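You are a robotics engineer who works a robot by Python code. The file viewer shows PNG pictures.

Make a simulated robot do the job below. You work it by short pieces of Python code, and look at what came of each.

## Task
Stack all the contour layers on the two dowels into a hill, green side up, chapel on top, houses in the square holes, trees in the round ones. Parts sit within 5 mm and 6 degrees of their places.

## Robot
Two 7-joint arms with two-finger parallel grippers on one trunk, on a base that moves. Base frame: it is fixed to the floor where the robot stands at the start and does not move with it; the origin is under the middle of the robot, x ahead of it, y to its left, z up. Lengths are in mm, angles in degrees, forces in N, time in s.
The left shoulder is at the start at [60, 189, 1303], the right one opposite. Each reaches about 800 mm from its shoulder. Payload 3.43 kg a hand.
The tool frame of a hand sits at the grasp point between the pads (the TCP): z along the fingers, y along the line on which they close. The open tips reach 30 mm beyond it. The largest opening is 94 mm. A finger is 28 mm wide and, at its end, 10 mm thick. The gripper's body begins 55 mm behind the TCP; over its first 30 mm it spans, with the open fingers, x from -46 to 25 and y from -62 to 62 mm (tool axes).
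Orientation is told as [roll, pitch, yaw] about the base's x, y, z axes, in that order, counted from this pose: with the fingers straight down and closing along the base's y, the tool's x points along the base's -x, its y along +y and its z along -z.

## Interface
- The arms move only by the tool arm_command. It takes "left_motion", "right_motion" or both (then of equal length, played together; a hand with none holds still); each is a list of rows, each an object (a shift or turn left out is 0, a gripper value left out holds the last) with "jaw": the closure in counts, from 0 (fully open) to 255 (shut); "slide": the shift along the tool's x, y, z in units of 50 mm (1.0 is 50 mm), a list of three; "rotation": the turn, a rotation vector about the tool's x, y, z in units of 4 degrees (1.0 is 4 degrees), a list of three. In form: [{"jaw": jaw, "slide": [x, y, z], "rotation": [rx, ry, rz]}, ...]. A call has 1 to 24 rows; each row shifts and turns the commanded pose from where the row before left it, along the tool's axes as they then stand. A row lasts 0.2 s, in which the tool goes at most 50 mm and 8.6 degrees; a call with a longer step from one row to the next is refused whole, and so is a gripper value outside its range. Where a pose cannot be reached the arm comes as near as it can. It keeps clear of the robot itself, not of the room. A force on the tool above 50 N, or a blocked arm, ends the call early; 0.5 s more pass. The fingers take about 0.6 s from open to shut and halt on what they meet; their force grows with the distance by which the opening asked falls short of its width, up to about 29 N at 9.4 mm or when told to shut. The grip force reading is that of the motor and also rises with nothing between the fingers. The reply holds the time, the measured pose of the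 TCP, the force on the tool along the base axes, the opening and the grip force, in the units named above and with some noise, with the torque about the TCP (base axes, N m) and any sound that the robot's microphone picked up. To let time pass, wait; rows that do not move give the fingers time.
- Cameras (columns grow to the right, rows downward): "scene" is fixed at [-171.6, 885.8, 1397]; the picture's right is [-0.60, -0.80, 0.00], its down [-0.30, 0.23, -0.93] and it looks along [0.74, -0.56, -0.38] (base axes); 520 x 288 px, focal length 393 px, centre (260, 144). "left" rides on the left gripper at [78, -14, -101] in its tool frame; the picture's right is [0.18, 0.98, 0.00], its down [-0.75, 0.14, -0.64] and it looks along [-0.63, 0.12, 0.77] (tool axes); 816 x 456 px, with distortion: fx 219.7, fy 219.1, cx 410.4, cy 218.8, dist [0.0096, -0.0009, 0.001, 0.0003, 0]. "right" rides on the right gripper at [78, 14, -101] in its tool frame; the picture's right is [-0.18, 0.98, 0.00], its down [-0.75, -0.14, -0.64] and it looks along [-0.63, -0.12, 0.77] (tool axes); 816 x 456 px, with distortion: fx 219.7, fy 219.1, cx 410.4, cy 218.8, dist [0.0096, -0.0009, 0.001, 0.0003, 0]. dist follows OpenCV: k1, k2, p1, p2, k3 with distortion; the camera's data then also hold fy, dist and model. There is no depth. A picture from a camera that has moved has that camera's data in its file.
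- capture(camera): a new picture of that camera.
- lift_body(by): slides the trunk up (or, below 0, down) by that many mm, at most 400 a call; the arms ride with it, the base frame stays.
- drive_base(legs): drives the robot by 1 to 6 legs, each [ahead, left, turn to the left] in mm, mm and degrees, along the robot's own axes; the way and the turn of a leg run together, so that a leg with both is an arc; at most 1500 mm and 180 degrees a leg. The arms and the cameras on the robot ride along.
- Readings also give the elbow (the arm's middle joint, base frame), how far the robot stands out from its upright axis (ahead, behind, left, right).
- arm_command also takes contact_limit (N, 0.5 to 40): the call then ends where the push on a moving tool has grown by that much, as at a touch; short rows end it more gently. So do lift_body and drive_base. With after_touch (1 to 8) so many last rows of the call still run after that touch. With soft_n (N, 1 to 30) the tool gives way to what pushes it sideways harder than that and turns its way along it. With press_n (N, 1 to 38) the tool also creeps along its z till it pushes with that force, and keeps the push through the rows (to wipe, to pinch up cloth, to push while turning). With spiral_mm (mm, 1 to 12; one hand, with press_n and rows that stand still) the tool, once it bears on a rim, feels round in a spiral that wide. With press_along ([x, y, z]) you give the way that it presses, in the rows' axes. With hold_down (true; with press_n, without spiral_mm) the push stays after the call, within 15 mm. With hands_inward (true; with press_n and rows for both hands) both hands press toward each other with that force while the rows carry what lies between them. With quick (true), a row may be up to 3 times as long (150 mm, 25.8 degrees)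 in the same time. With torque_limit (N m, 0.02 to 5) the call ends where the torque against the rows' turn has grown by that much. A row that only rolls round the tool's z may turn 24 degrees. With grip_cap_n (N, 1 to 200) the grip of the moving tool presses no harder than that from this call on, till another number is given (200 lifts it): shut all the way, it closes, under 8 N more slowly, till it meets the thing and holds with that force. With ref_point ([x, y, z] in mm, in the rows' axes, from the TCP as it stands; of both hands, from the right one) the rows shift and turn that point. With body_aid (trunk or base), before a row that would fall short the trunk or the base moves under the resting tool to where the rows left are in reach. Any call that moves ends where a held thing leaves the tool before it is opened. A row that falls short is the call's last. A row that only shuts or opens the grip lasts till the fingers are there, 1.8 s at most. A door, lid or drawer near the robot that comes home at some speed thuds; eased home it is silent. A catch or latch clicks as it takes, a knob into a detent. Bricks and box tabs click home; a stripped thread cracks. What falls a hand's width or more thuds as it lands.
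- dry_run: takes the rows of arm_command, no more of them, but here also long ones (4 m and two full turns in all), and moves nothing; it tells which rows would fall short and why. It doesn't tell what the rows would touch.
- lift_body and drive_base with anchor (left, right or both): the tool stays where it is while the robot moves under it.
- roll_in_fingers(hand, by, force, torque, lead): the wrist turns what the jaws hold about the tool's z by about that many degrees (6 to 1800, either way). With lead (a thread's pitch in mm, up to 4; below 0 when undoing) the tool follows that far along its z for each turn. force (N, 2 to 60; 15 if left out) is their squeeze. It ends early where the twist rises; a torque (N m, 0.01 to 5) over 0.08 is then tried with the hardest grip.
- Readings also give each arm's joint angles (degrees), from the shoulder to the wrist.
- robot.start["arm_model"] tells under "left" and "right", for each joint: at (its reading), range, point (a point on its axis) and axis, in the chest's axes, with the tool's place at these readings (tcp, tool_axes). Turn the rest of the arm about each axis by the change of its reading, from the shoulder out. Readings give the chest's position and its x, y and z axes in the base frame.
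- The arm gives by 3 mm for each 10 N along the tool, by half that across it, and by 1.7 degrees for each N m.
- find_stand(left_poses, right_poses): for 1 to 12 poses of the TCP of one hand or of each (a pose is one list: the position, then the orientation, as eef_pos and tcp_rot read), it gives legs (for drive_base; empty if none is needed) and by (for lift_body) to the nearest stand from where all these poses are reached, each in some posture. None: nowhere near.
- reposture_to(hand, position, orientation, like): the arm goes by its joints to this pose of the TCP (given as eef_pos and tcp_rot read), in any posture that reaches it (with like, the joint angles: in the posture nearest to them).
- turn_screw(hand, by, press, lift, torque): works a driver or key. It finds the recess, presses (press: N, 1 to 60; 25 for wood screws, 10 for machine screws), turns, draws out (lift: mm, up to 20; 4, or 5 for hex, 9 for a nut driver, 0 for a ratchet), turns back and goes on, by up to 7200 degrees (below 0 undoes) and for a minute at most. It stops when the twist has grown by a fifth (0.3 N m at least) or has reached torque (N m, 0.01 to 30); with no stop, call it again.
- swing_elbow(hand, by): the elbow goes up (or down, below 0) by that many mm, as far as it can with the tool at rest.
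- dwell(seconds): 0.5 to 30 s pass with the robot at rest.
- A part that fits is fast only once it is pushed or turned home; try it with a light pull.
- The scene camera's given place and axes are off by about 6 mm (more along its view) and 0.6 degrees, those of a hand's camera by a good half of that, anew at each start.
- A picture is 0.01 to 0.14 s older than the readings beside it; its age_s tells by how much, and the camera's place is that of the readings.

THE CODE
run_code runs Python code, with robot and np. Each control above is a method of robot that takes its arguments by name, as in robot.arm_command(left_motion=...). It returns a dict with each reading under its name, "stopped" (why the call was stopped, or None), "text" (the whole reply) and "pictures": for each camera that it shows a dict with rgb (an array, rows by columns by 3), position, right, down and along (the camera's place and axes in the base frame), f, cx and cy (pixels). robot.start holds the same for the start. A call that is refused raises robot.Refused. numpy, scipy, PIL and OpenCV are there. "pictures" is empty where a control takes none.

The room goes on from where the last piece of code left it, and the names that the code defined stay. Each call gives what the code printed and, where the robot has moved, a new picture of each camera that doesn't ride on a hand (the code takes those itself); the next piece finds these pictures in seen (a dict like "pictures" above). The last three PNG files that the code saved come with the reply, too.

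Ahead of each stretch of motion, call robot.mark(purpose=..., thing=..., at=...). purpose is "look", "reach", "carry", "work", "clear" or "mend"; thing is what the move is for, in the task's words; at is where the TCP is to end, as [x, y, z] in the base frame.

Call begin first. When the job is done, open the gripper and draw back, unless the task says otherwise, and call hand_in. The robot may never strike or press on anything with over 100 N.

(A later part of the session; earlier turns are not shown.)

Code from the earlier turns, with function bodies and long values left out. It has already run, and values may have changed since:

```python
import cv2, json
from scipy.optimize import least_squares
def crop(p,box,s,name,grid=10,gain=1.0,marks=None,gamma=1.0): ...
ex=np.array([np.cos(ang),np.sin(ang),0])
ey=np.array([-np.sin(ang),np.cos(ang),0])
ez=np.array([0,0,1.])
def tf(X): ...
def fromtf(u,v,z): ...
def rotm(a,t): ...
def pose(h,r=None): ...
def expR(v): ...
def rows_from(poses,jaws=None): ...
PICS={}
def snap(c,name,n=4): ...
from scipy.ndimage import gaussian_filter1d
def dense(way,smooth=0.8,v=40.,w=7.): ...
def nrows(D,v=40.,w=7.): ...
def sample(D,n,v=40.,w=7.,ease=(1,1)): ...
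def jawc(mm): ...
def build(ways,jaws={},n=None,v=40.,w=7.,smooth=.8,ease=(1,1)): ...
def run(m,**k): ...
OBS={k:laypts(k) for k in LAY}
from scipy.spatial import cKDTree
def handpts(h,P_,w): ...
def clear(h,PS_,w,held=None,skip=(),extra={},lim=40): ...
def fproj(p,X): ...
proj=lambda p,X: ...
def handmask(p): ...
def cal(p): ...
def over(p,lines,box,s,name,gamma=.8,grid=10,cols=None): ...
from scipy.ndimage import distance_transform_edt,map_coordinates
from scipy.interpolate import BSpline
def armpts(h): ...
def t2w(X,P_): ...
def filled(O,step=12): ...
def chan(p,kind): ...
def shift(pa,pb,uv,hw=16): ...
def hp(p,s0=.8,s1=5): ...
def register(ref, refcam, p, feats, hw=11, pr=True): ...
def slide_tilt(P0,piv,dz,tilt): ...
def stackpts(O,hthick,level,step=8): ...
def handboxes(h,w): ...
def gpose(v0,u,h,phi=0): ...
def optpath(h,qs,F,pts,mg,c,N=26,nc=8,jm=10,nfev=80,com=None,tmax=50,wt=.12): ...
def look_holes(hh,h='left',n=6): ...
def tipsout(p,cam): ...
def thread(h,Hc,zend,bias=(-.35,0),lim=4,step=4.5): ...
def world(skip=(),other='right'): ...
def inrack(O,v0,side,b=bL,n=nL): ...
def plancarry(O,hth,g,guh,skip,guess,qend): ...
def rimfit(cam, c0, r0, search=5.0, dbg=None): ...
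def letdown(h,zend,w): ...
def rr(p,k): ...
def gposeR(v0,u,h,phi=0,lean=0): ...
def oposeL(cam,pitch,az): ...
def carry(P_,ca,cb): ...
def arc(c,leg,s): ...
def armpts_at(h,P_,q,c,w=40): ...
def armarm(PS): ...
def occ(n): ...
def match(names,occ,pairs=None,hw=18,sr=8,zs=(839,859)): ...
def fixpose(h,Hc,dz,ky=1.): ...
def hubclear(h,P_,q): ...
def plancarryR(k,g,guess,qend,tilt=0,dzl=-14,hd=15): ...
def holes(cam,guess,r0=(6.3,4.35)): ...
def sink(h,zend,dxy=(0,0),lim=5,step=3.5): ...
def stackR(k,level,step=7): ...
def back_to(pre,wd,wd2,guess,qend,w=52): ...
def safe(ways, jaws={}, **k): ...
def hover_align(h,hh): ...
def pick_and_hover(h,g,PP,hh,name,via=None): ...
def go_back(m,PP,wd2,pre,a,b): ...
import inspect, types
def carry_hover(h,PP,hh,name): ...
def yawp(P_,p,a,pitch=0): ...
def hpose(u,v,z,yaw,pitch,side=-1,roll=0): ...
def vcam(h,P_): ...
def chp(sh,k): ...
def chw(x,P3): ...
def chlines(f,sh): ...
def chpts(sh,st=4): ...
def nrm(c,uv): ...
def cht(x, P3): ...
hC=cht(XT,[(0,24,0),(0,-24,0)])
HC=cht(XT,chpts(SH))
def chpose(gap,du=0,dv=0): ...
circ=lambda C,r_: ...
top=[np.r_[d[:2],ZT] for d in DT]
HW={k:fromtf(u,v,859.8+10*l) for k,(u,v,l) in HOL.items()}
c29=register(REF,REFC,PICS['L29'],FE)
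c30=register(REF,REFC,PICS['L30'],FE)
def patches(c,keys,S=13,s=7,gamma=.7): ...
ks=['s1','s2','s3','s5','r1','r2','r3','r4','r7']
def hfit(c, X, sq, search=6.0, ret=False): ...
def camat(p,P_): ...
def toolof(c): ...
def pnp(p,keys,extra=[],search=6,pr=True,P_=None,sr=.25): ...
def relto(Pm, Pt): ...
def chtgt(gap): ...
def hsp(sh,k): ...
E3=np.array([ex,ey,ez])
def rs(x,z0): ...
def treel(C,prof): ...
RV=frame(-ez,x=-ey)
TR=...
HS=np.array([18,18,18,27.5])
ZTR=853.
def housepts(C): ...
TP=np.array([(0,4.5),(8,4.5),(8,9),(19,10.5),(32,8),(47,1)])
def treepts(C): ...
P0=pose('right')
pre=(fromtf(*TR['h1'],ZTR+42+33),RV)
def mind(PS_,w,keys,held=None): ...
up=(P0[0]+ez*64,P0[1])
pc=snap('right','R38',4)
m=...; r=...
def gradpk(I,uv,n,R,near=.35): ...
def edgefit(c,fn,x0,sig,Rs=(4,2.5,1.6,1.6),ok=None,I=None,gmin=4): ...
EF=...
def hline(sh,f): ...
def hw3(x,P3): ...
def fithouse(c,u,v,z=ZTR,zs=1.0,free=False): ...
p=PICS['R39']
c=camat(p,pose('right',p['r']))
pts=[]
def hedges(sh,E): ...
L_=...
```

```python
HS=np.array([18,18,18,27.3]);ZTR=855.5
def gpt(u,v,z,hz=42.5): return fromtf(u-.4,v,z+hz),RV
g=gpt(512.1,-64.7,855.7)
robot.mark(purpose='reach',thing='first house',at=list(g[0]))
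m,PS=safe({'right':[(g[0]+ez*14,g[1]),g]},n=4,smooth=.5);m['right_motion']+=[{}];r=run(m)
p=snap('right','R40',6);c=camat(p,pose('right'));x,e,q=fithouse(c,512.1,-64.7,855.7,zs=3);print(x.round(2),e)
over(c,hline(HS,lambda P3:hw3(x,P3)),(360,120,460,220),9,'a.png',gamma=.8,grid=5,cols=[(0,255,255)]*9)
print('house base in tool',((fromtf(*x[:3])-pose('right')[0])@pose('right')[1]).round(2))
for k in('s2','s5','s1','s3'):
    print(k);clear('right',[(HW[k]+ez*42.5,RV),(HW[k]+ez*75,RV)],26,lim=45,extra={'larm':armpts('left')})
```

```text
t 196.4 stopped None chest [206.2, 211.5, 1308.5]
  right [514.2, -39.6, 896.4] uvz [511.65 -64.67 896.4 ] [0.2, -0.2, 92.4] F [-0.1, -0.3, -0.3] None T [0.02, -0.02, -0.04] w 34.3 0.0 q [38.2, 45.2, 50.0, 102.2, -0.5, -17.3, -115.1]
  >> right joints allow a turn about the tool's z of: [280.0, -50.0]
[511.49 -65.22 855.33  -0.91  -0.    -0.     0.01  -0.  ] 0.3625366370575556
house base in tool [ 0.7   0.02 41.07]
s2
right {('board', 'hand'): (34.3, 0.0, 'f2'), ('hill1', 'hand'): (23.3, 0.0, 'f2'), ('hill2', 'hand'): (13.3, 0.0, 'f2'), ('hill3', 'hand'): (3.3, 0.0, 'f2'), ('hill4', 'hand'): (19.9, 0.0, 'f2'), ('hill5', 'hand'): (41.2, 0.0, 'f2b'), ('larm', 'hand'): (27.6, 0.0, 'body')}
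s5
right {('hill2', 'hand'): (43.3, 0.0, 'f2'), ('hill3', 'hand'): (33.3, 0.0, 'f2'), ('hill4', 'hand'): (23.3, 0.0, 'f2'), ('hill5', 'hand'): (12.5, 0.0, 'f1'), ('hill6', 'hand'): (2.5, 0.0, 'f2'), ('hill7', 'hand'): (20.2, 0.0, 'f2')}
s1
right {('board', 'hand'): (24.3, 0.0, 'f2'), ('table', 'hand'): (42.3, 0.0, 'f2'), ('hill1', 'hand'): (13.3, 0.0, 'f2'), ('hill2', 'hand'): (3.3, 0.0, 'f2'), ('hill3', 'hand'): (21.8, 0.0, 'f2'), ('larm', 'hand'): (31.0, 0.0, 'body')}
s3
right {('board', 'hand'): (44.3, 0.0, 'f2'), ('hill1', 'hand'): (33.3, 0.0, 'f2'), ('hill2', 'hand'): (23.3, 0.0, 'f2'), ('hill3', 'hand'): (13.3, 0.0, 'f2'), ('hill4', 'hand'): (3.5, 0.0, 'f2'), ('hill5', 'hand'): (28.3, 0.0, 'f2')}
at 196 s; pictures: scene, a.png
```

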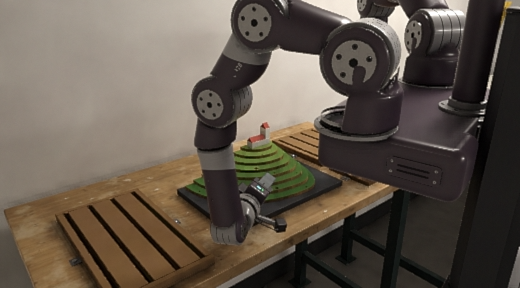

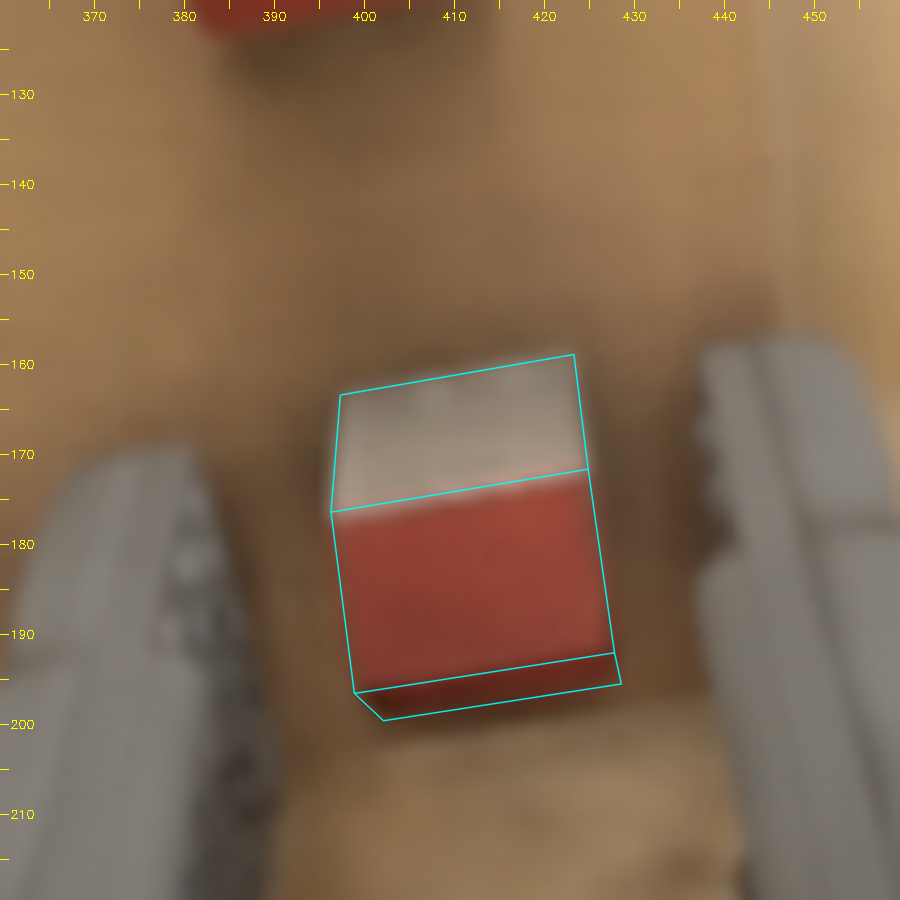

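```python
def obstacles(skip=()): return [k for k in OBS if k not in skip and k not in('wall','other')]
def lift_carry(name,item,hole,w_ok,held,hz,via=None,gap=24,dxy=(0,0),Rh=None,close=True):
    if close:
        r=run({'right_motion':[dict(jaw=255)]})
        if not w_ok[0]<r['right_grip_width']<w_ok[1]:print('grip width is off');return None
    PICS['grasp']=snap('right','grasp',4);P0=pose('right');Rh=RV if Rh is None else Rh
    hv=(HW[hole]+ez*(hz+gap)+fromtf(*dxy,0),Rh)
    robot.mark(purpose='carry',thing=name,at=list(HW[hole]+ez*42))
    m1,PS1=build({'right':[(P0[0]+ez*16,P0[1])]},n=2,ease=(1,0))
    way=[(P0[0]+ez*40,P0[1])]+[(fromtf(*v),Rh) for v in via]+[hv]
    D=dense([(P0[0]+ez*14,P0[1])]+way,.6,38,6);n=nrows(D,38,6)
    PS=[P0,(P0[0]+ez*5,P0[1])]+sample(D,n,38,6,(1,1))
    m={'right_motion':rows_from(PS)};d=robot.dry_run(**m)['text'];print(len(PS)-1,d)
    keys=obstacles([item,'tray']);dh=mind(PS[2:],22,keys);tr=cKDTree(np.vstack([OBS[k] for k in keys]));dl=[tr.query(t2w(held,P_))[0].min() for P_ in PS[2:]]
    la=cKDTree(armpts('left'));dl2=min(la.query(handpts('right',P_,22))[0].min() for P_ in PS)
    print('clear hand',dh.min().round(1),'held',np.round(dl),'left arm',round(dl2,1))
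    if 'every row' not in d or dh.min()<7 or min(dl)<12 or dl2<18:return None
    r=run(m);OBS.pop(item,None);return r
HHo=np.vstack([(housepts(np.zeros(3))@RV)+[0,0,41],[[0,0,50]]])
r=lift_carry('first house','h1','s2',(15,20),HHo,50,via=[(530,0,965),(590,170,972)])
if r:
    p=snap('right','R41',10);pl=snap('left','L41',12)
    crop(p,(360,120,460,220),9,'a.png',gamma=.8,grid=5)
    uv=proj(cal(pl),HW['s2']+ez*25)[0].astype(int);crop(pl,(uv[0]-50,uv[1]-35,uv[0]+35,uv[1]+35),12,'b.png',gamma=.7,grid=5)
```

```text
t 197.0 stopped None chest [206.2, 211.5, 1308.5]
  right [514.3, -40.9, 897.1] uvz [511.69 -65.97 897.1 ] [0.2, -0.2, 92.4] F [0.0, -0.8, 0.1] [0.16, -0.29, 0.25] T [-0.02, 0.06, -0.01] w 17.0 28.6 q [38.3, 45.4, 50.0, 102.0, -0.5, -17.2, -115.2]
  >> right joints allow a turn about the tool's z of: [280.0, -50.0]
13 every row is in reach
clear hand 24.7 held [22. 30. 38. 53. 57. 59. 53. 45. 41. 33. 26. 24.] left arm 50.6
t 201.7 stopped None chest [206.3, 213.9, 1312.0]
  right [594.7, 257.5, 954.7] uvz [606.57 228.14 954.7 ] [0.0, 0.1, 92.9] F [-1.0, -0.8, 0.2] None T [0.01, -0.03, -0.03] w 17.0 29.2 q [-21.7, 47.0, 29.9, 94.8, -0.6, 8.1, -55.5]
  >> right joints allow a turn about the tool's z of: [230.0, -120.0]
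at 202 s; pictures: scene, a.png, b.png
```

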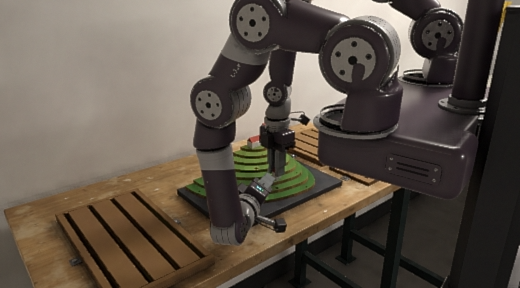

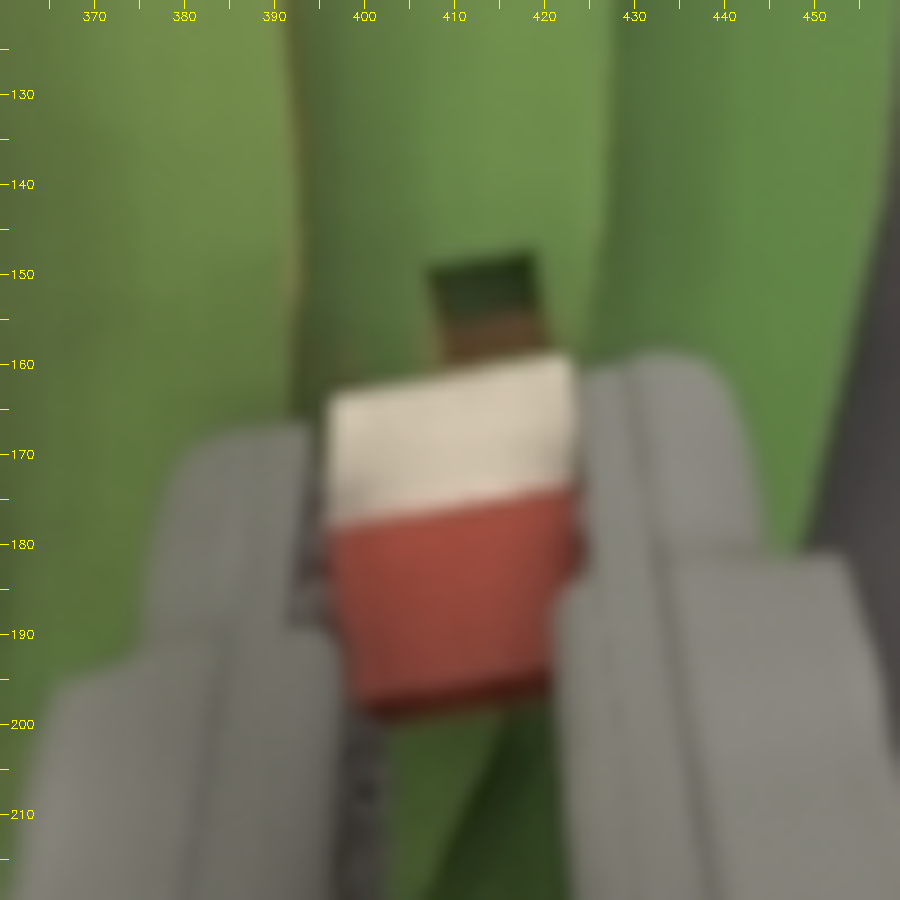

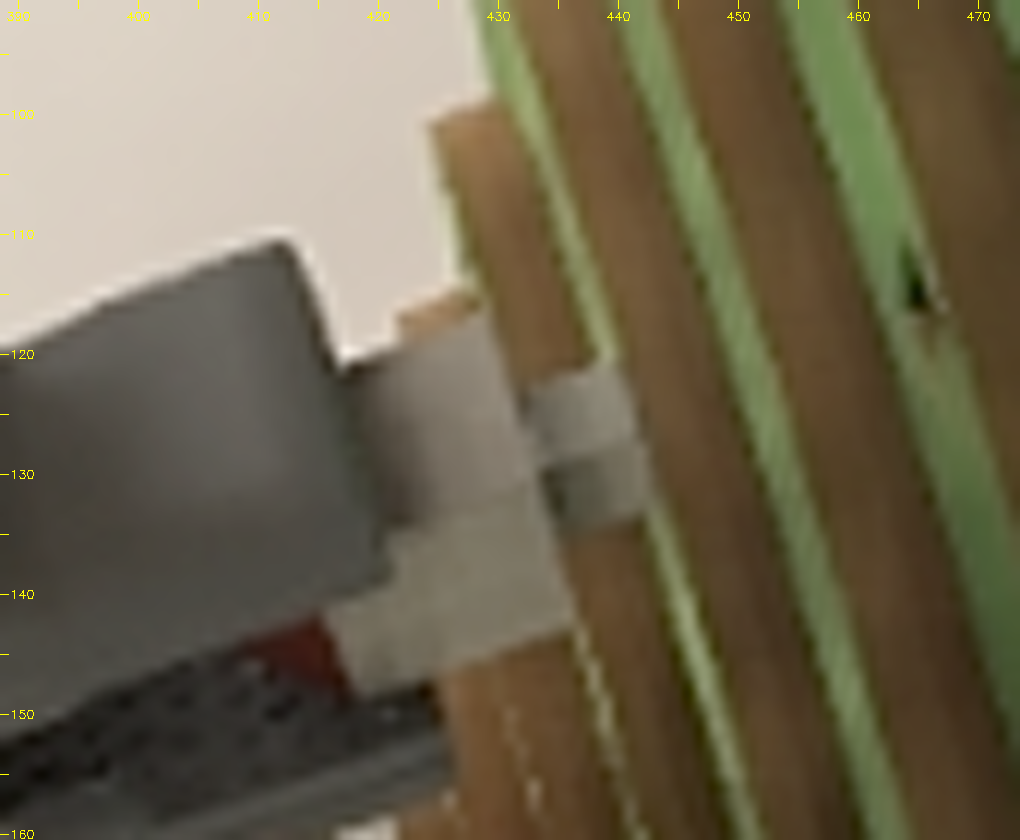

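```python
from scipy.spatial import ConvexHull
CEN=np.array([795.,155.]);TH=np.radians(np.arange(92,268.1,1.0));DIR=np.c_[np.cos(TH),np.sin(TH)]
def r_init(L):
    X=tf(OBS['hill%d'%L])[:,:2];eq=ConvexHull(X).equations;d=DIR@eq[:,:2].T;o=-(eq[:,:2]@CEN+eq[:,2])
    return np.where(d>1e-6,o/np.maximum(d,1e-6),1e9).min(1)
def opts(L,r): return np.c_[CEN+DIR*r[:,None],np.full(len(r),859.8+10*L)]@E3
RO={L:r_init(L) for L in range(1,9)}
P38=pnp(PICS['R38'],ks+['r5']);c38=camat(PICS['R38'],P38)
over(c29,[opts(L,RO[L]) for L in range(1,9)],(400,0,816,280),3,'a.png',gamma=.8,cols=[(255,0,255)]*9)
over(c38,[opts(L,RO[L]) for L in range(1,9)],(340,0,680,260),3,'b.png',gamma=.8,cols=[(255,0,255)]*9)
P41=pnp(PICS['R41'],ks);c41=camat(PICS['R41'],P41)
over(c41,[opts(L,RO[L]) for L in range(1,9)],(100,0,600,280),3,'c.png',gamma=.8,cols=[(255,0,255)]*9)
```

```text
pnp ['s2', 's5', 'r1', 'r3', 'r4', 'r7'] shift [-0.04  0.06 -1.45] rot [-0.06 -0.05  0.13] res px [[0.1, -0.1], [-0.0, -0.1], [0.0, -0.0], [-0.0, 0.0], [-0.1, 0.1], [0.1, -0.0]]
pnp ['s3', 's5', 'r4', 'r7'] shift [ 0.59 -0.22 -2.18] rot [-0.05 -0.06 -0.03] res px [[-0.1, -0.0], [-0.4, -0.1], [0.0, -0.0], [0.0, 0.0]]
at 202 s; pictures: a.png, b.png, c.png
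```

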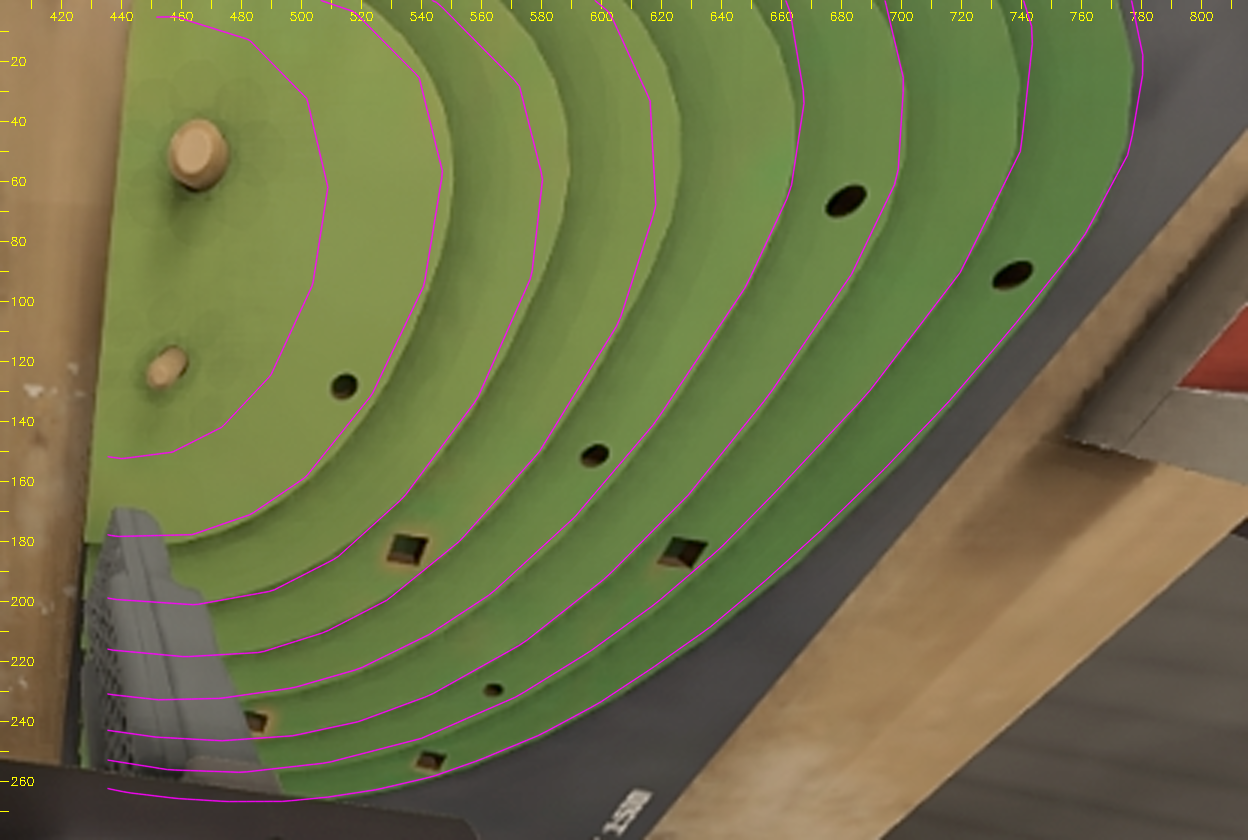

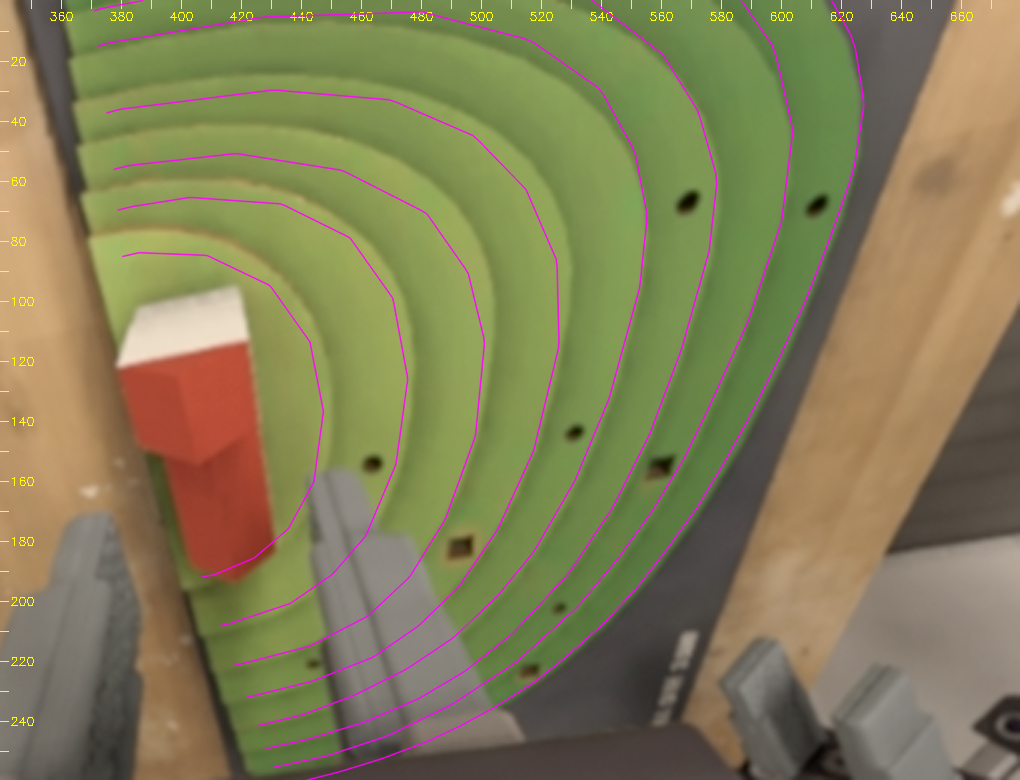

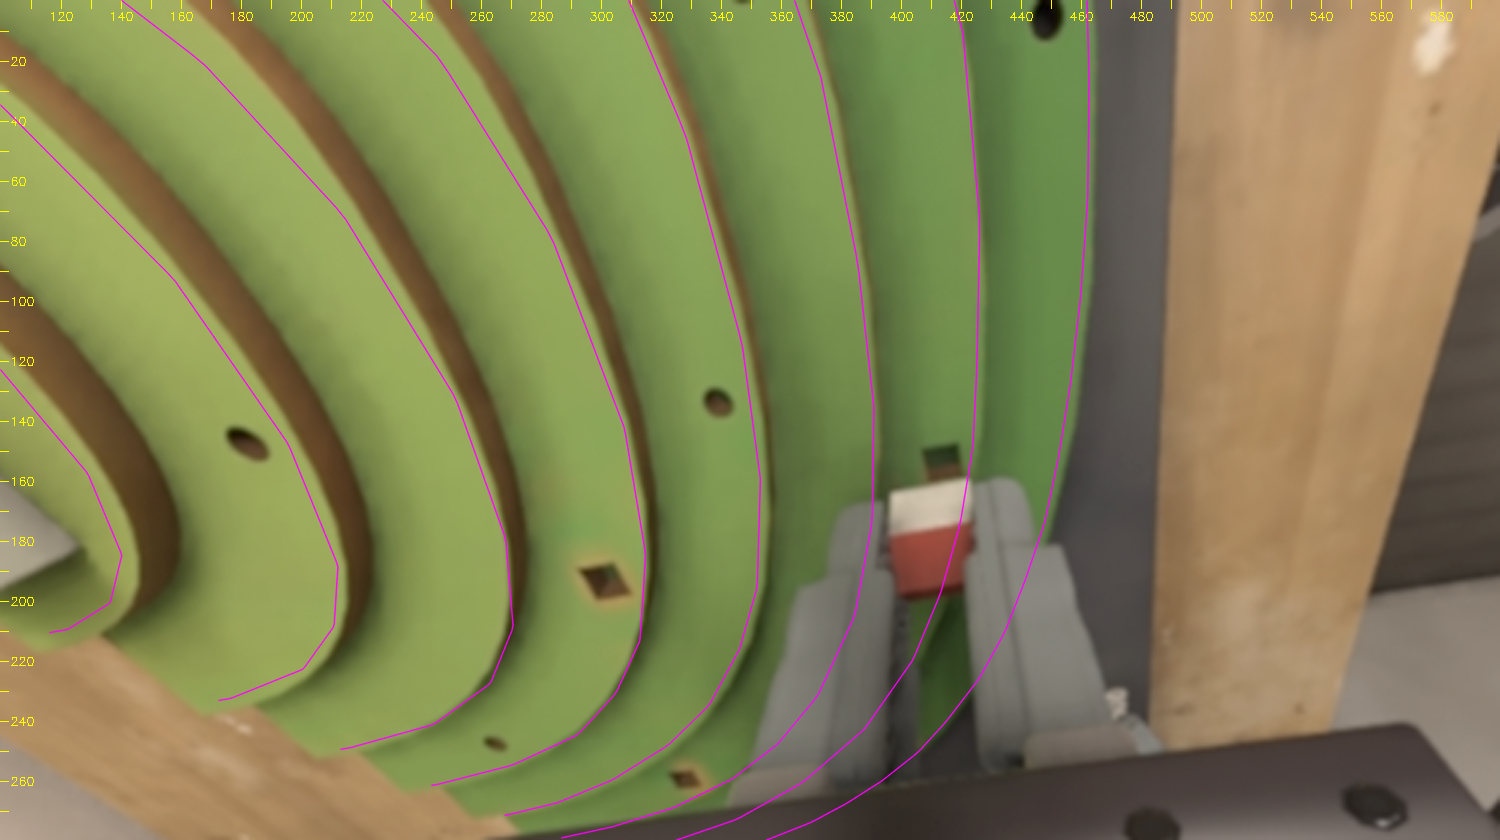

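```python
def isgreen(c,uv):
    im=c['rgb'].astype(np.float32);V=np.stack([map_coordinates(im[...,k],[uv[:,1],uv[:,0]],order=1,mode='constant') for k in range(3)],1)
    return (V[:,1]>V[:,2]*1.3)&(V[:,1]>V[:,0]*.98)&(V[:,1]>50)
def radial(c,L,r,span):
    I=np.log(c['rgb'][...,1].astype(np.float32)+8);s_=np.arange(-span,span+.01,.1);z=859.8+10*L
    X=np.concatenate([CEN+DIR[:,None]*(r[:,None]+s_)[...,None],np.full((len(r),len(s_),1),z)],-1)@E3
    uv=fproj(c,X);V=map_coordinates(I,[uv[...,1],uv[...,0]],order=3,mode='nearest');G=-gaussian_filter1d(V,5,axis=1,order=1,mode='nearest')*10
    i=G.argmax(1);W=G*(abs(s_-s_[i][:,None])<1.2);W=np.maximum(W-W.max(1,keepdims=True)*.7,0);d=(W*s_).sum(1)/(W.sum(1)+1e-9);rr_=r+d
    u0=proj(c,opts(L,rr_));ok=(u0[:,0]>4)&(u0[:,0]<811)&(u0[:,1]>4)&(u0[:,1]<270)&isgreen(c,proj(c,opts(L,rr_-3)))&(G.max(1)>.015)&(abs(d)<span-.4)
    if L>1:ok&=isgreen(c,proj(c,opts(L,rr_+4)))
    P_=opts(L,rr_);ok&=np.min([np.linalg.norm((P_-X_)[:,:2],axis=1) for X_ in HW.values()],axis=0)>9
    mpp=1/np.linalg.norm(proj(c,opts(L,rr_+.5))-proj(c,opts(L,rr_-.5)),axis=1)
    return rr_,ok/np.maximum(mpp,.6)
kn=np.r_[[TH[0]]*3,np.linspace(TH[0],TH[-1],26),[TH[-1]+1e-9]*3];kn[-4]+=1e-9;BS=BSpline.design_matrix(TH,kn,3).toarray()
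QO={}
for L in range(1,9):
    r=RO[L].copy();r=gaussian_filter1d(r,3,mode='nearest')+(3 if L>4 else 0)
    for span in (7,4,2,1.5):
        ob=[radial(c_,L,r,span) for c_ in ([c29,c38] if L<8 else [c30,c38])];ob[1]=(ob[1][0],ob[1][1]*.4)
        d2=np.diff(np.eye(BS.shape[1]),2,axis=0);r0_=r.copy()
        s=least_squares(lambda x:np.r_[np.concatenate([(r0_+BS@x-a)*w/.25 for a,w in ob]),d2@x*.5,x*.03],np.zeros(BS.shape[1]),loss='cauchy' if span<5 else 'soft_l1');r=r0_+BS@s.x
    RO[L]=r;good=np.any([(abs(r-a)*w<.4)&(w>0) for a,w in ob],axis=0);QO[L]=gaussian_filter1d(good*1.,2)>.6
    print(L,QO[L].mean().round(2),[np.median(((a-r)[w>0])).round(2) for a,w in ob],[np.median(abs(a-r)[w>0]).round(2) for a,w in ob])
over(c41,[opts(L,RO[L]) for L in range(1,9)],(100,0,600,280),3,'c.png',gamma=.8,cols=[(255,0,255)]*9)
over(cal(PICS['L41']),[opts(L,RO[L])-ez*d for L in range(1,9) for d in (0,10)],(400,0,560,280),5,'a.png',gamma=.7,cols=[(255,0,255),(0,255,255)]*9)
```

```text
1 0.5 [np.float64(-0.04), np.float64(0.32)] [np.float64(0.12), np.float64(0.32)]
2 0.53 [np.float64(-0.03), np.float64(0.13)] [np.float64(0.09), np.float64(0.18)]
3 0.58 [np.float64(-0.02), np.float64(0.11)] [np.float64(0.11), np.float64(0.14)]
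4 0.97 [np.float64(-0.02), np.float64(0.09)] [np.float64(0.07), np.float64(0.14)]
5 0.96 [np.float64(-0.03), np.float64(0.06)] [np.float64(0.11), np.float64(0.1)]
6 1.0 [np.float64(-0.03), np.float64(0.07)] [np.float64(0.07), np.float64(0.12)]
7 1.0 [np.float64(-0.02), np.float64(0.09)] [np.float64(0.07), np.float64(0.13)]
8 1.0 [np.float64(-0.0), np.float64(0.01)] [np.float64(0.05), np.float64(0.05)]
at 202 s; pictures: c.png, a.png
```

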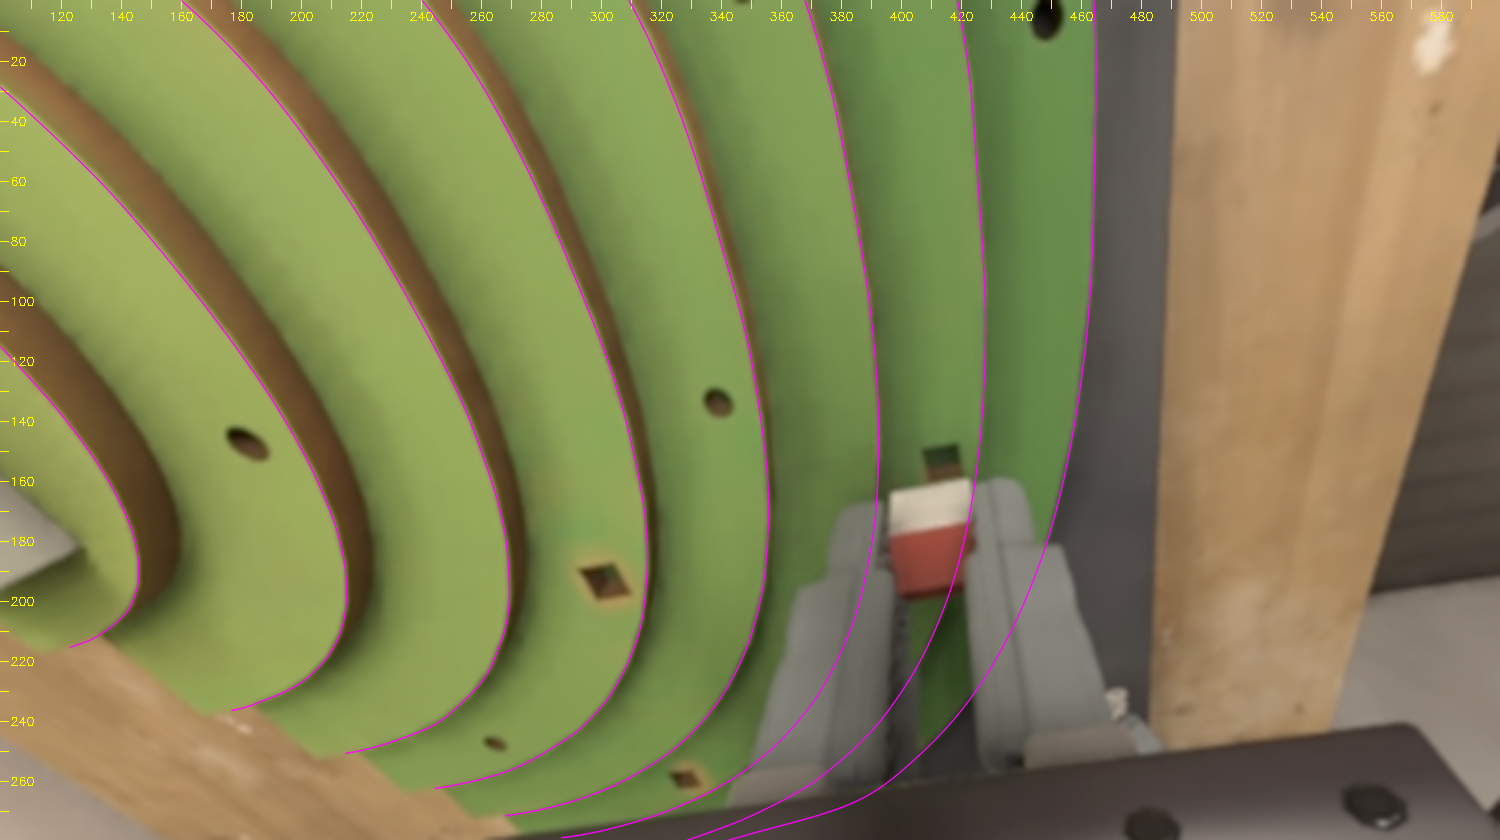

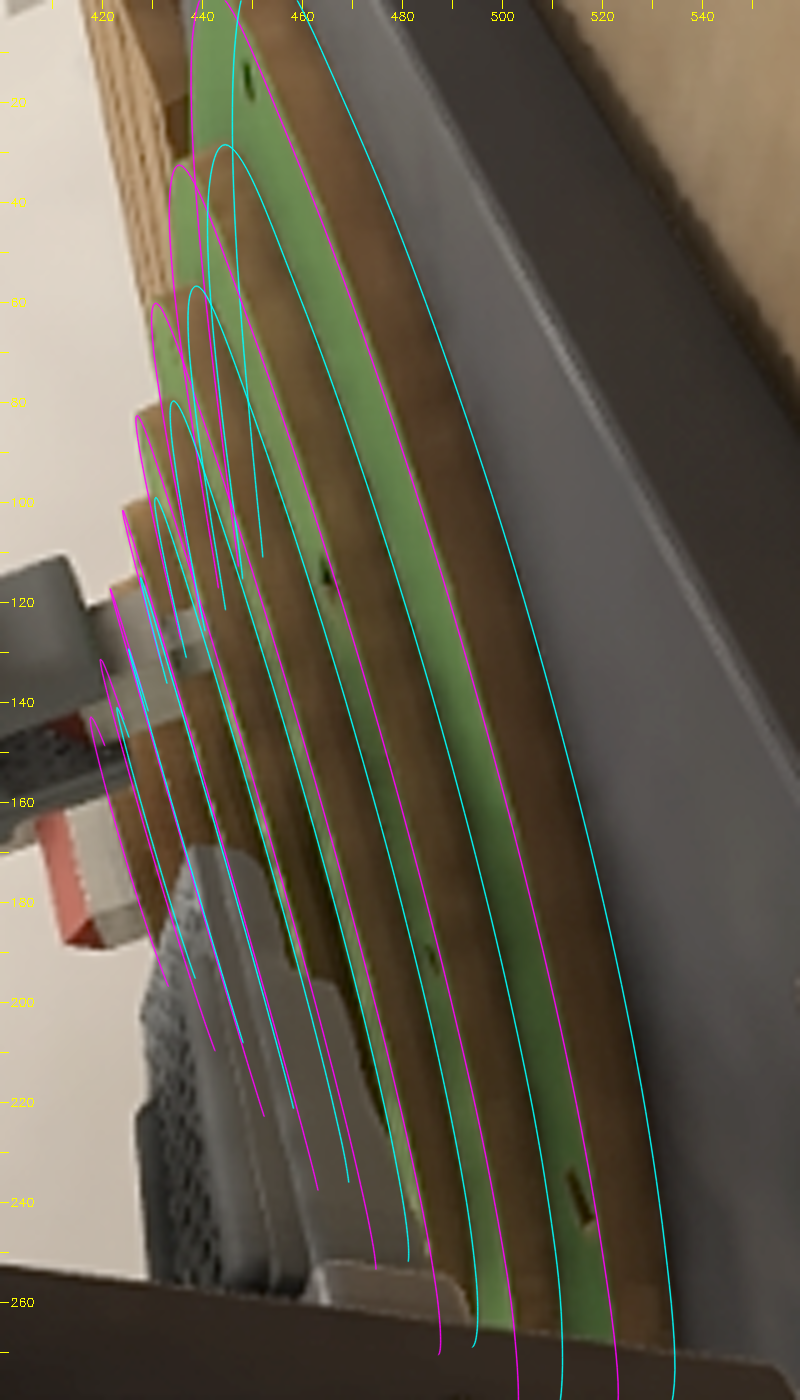

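```python
def terr_edges(c,vis,bottom=False,R=2.,minth=3.):
    I=c['rgb'][...,1:2].astype(np.float32);out=[]
    for L in range(1,9):
        X=opts(L,RO[L]);Tn=np.gradient(X,axis=0);Tn/=np.linalg.norm(Tn,axis=1)[:,None];No=np.cross(Tn,ez)
        No*=np.sign((No[:,:2]*(X-fromtf(*CEN,0))[:,:2]).sum(1))[:,None]
        uv=proj(c,X);t_=proj(c,X+Tn*.2)-uv;t_/=np.linalg.norm(t_,axis=1)[:,None]+1e-9;n=np.c_[-t_[:,1],t_[:,0]]
        o=((proj(c,X+No)-uv)*n).sum(1);n*=np.sign(o)[:,None];th=((proj(c,X-ez*10)-uv)*n).sum(1)
        ok=QO[L]&(uv[:,0]>6)&(uv[:,0]<809)&(uv[:,1]>6)&(uv[:,1]<330)&(abs(o)*10>3.5)&((th<-.2)|(th>minth))&vis(uv)&vis(uv+n*3)&vis(uv-n*3)&isgreen(c,uv-n*2.5)
        ok&=np.where(th<0,isgreen(c,uv+n*2.5)|(L==1),True)&(np.min([np.linalg.norm((X-X_)[:,:2],axis=1) for X_ in HW.values()],axis=0)>11)
        if not ok.any():continue
        d,g=gradpk(I,uv[ok],n[ok],R);k=(g>2)&(abs(d)<R-.3)
        out.append((X[ok][k],n[ok][k],((uv[ok]*n[ok]).sum(1)+d)[k],np.clip(g/5,0,1)[k]))
    return [np.concatenate(a) for a in zip(*out)]
def handvis(h,c,P_,w,extra=None):
    M=np.zeros((456,816),np.uint8)
    for b,B in handboxes(h,w).items():
        if b[0]!='f' and b not in('car',):continue
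        X=t2w(np.array(np.meshgrid(*B)).reshape(3,-1).T.astype(float),P_);cv2.fillConvexPoly(M,cv2.convexHull(proj(c,X).astype(np.int32)),1)
    M|=(handmask({'cam':h,'rgb':c['rgb']})>0).astype(np.uint8)*(np.arange(456)[:,None]>235).astype(np.uint8)
    for X in (extra or []):
        uv=proj(c,X);uv=uv[uv[:,0]!=-99]
        if len(uv)>3:cv2.fillConvexPoly(M,cv2.convexHull(np.clip(uv,-3000,3000).astype(np.int32)),1)
    M=cv2.dilate(M,np.ones((5,5),np.uint8))
    return lambda uv:M[np.clip(uv[:,1],0,455).astype(int),np.clip(uv[:,0],0,815).astype(int)]==0
PLACED={}
def pnp2(p,held=None,P_=None,pr=True,skip=()):
    P0=pose('right',p['r']);P_=P_ or (P0[0]+OFFS,P0[1]);w=p['r']['right_grip_width']
    def P2(x):return P_[0]+x[:3],expR(np.radians(x[3:]))@P_[1]
    x=np.zeros(6)
    for it,R in enumerate((4.5,2.5,1.6,1.6)):
        c=camat(p,P2(x));vis=handvis('right',c,P2(x),w,[OBS['chapel']]+[OBS[k] for k in PLACED.values()]+([t2w(held,P2(x))] if held is not None else []))
        X,n,tg,wt=terr_edges(c,vis,R=R,minth=R+1.5)
        if it in(0,2):
            HX=[];HU=[];hw_=[];nm=[]
            for k in HW:
                if k in PLACED or k in skip or k in ROUGH:continue
                uv=proj(c,circ(HW[k],7 if k[0]=='s' else 4.5)[::5])
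                if uv.min()<2 or uv[:,0].max()>813 or not vis(uv).all():continue
                a=hfit(c,HW[k],k[0]=='s',5 if it==0 else 1.5)
                if a and a['con']>20 and a['rms']<a['con']*(.1 if k[0]=='s' else .06) and a['mpp']<1.9:HX.append(HW[k]);HU.append(proj(c,a['X'])[0]);hw_.append(1/(.3 if k[0]=='s' else .15));nm.append(k)
        def rs(x):
            c=camat(p,P2(x));r=[((proj(c,X)*n).sum(1)-tg)*wt/.45,x[:3]/[3,3,2],x[3:]/.2]
            if HX:r.append(((proj(c,np.array(HX))-HU)*np.array(hw_)[:,None]).ravel())
            return np.concatenate(r)
        s=least_squares(rs,x,loss='soft_l1',f_scale=.7);x=s.x
    c=camat(p,P2(x));e=(proj(c,X)*n).sum(1)-tg;sd=np.sqrt(np.diag(np.linalg.inv(s.jac.T@s.jac)))
    if pr:print('pnp2',len(X),'edge med',np.median(abs(e)).round(2),'shift',tf(P2(x)[0]-P0[0])[0].round(2),'rot',x[3:].round(2),'sd',sd[:3].round(2),dict(zip(nm,(proj(c,np.array(HX))-HU).round(1).tolist())) if HX else '')
    return P2(x)
OFFS=np.array([0,0,-1.5]);ROUGH={'r5','r1b'}
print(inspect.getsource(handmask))
P41b=pnp2(PICS['R41'],HHo);P38b=pnp2(PICS['R38']);P36b=pnp2(PICS['R36'],HC);P37b=pnp2(PICS['R37'],HC)
print(tf(t2w(hC,P36b)-np.array(top)),tf(t2w(hC,P37b)-np.array(top)))
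```

```text
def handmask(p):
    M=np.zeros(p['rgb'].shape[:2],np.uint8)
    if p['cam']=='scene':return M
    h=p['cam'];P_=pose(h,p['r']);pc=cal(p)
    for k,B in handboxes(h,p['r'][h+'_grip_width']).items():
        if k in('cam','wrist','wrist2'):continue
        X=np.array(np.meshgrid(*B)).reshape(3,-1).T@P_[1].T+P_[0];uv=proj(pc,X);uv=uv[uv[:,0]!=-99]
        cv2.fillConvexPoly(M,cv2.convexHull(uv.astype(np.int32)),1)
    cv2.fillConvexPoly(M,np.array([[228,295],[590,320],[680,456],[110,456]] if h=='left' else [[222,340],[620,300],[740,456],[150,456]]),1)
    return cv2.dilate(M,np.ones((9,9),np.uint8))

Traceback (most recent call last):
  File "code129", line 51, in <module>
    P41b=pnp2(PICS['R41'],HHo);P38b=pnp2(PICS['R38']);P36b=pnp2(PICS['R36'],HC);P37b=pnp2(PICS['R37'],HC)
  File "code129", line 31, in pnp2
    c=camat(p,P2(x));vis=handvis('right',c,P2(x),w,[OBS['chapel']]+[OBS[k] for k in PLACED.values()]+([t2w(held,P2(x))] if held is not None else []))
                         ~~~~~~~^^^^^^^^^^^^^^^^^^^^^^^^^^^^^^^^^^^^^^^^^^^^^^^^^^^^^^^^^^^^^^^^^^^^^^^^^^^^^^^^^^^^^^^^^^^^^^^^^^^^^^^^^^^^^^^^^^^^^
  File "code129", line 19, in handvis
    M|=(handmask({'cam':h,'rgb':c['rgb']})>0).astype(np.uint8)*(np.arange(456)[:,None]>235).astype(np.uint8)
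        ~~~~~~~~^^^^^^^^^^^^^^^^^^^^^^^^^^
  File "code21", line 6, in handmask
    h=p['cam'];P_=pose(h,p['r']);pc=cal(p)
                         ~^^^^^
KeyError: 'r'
at 202 s; pictures: none, as the robot has not moved
```

```python
def handvis(h,c,P_,w,extra=None):
    M=np.zeros((456,816),np.uint8)
    for b,B in handboxes(h,w).items():
        if b[0]!='f' and b not in('car',):continue
        X=t2w(np.array(np.meshgrid(*B)).reshape(3,-1).T.astype(float),P_);cv2.fillConvexPoly(M,cv2.convexHull(proj(c,X).astype(np.int32)),1)
    cv2.fillConvexPoly(M,np.array([[262,236],[558,270],[595,330],[680,456],[110,456],[225,292]] if h=='left' else [[257,279],[574,238],[625,305],[740,456],[150,456],[219,343]]),1)
    for X in (extra or []):
        uv=proj(c,X);uv=uv[uv[:,0]!=-99]
        if len(uv)>3:cv2.fillConvexPoly(M,cv2.convexHull(np.clip(uv,-3000,3000).astype(np.int32)),1)
    M=cv2.dilate(M,np.ones((5,5),np.uint8))
    return lambda uv:M[np.clip(uv[:,1],0,455).astype(int),np.clip(uv[:,0],0,815).astype(int)]==0
P41b=pnp2(PICS['R41'],HHo);P38b=pnp2(PICS['R38']);P36b=pnp2(PICS['R36'],HC);P37b=pnp2(PICS['R37'],HC)
print(tf(t2w(hC,P36b)-np.array(top)),tf(t2w(hC,P37b)-np.array(top)))
for P_,nm in((P41b,'R41'),(P38b,'R38')):
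    a=hfit(camat(PICS[nm],P_),HW['r5'],False);print(tf(a['X']),a)
c41=camat(PICS['R41'],P41b)
sqr=lambda C,a:C+np.array([(-1,-1,0),(1,-1,0),(1,1,0),(-1,1,0),(-1,-1,0)])*a@E3
over(c41,[sqr(HW['s2'],5)],(395,135,435,175),20,'a.png',gamma=.8,grid=5)
```

```text
pnp2 470 edge med 0.1 shift [ 0.85 -0.5  -1.72] rot [-0.02  0.15  0.11] sd [0.06 0.13 0.08] {'s3': [-0.3, -0.1], 's5': [-0.1, -0.1], 'r4': [0.4, -0.0], 'r7': [0.4, -0.1]}
pnp2 710 edge med 0.12 shift [-0.03  0.14 -1.15] rot [-0.09 -0.12  0.14] sd [0.07 0.1  0.14] {'s2': [0.3, -0.1], 's5': [0.0, -0.2], 'r1': [0.2, -0.0], 'r3': [0.1, -0.0], 'r4': [0.0, 0.0]}
pnp2 614 edge med 0.13 shift [ 1.17  0.08 -0.02] rot [-0.07  0.04  0.  ] sd [0.05 0.06 0.16] {'s2': [0.4, -0.3], 's5': [-0.0, -0.4], 'r1': [0.2, 0.0], 'r3': [0.1, 0.1], 'r4': [0.1, 0.0], 'r7': [0.2, -0.1]}
pnp2 595 edge med 0.13 shift [ 1.32 -0.75 -1.83] rot [-0.1   0.04  0.05] sd [0.04 0.04 0.11] {'s2': [0.4, -0.4], 's5': [-0.0, -0.3], 'r1': [0.2, -0.0], 'r3': [0.1, 0.0], 'r4': [0.1, 0.0], 'r7': [0.2, 0.0]}
[[-0.   -0.82  3.07]
 [-0.11 -0.84  2.77]] [[  0.29   0.08 -14.28]
 [  0.15   0.07 -14.51]]
[[757.51 278.84 909.8 ]] {'X': array([742.98, 315.51, 909.8 ]), 'r': np.float64(2.9792802070826636), 'blur': np.float64(1.1180144231203641), 'yaw': np.float64(0.0), 'con': np.float64(47.91490722584406), 'rms': np.float64(0.9928364191284131), 'mpp': np.float64(1.5474541260086538)}
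[[757.22 278.79 909.8 ]] {'X': array([742.7 , 315.44, 909.8 ]), 'r': np.float64(2.806024920967182), 'blur': np.float64(0.6636890287280007), 'yaw': np.float64(0.0), 'con': np.float64(20.106882650681438), 'rms': np.float64(5.03029488612869), 'mpp': np.float64(1.8311131610268658)}
at 202 s; pictures: a.png
```

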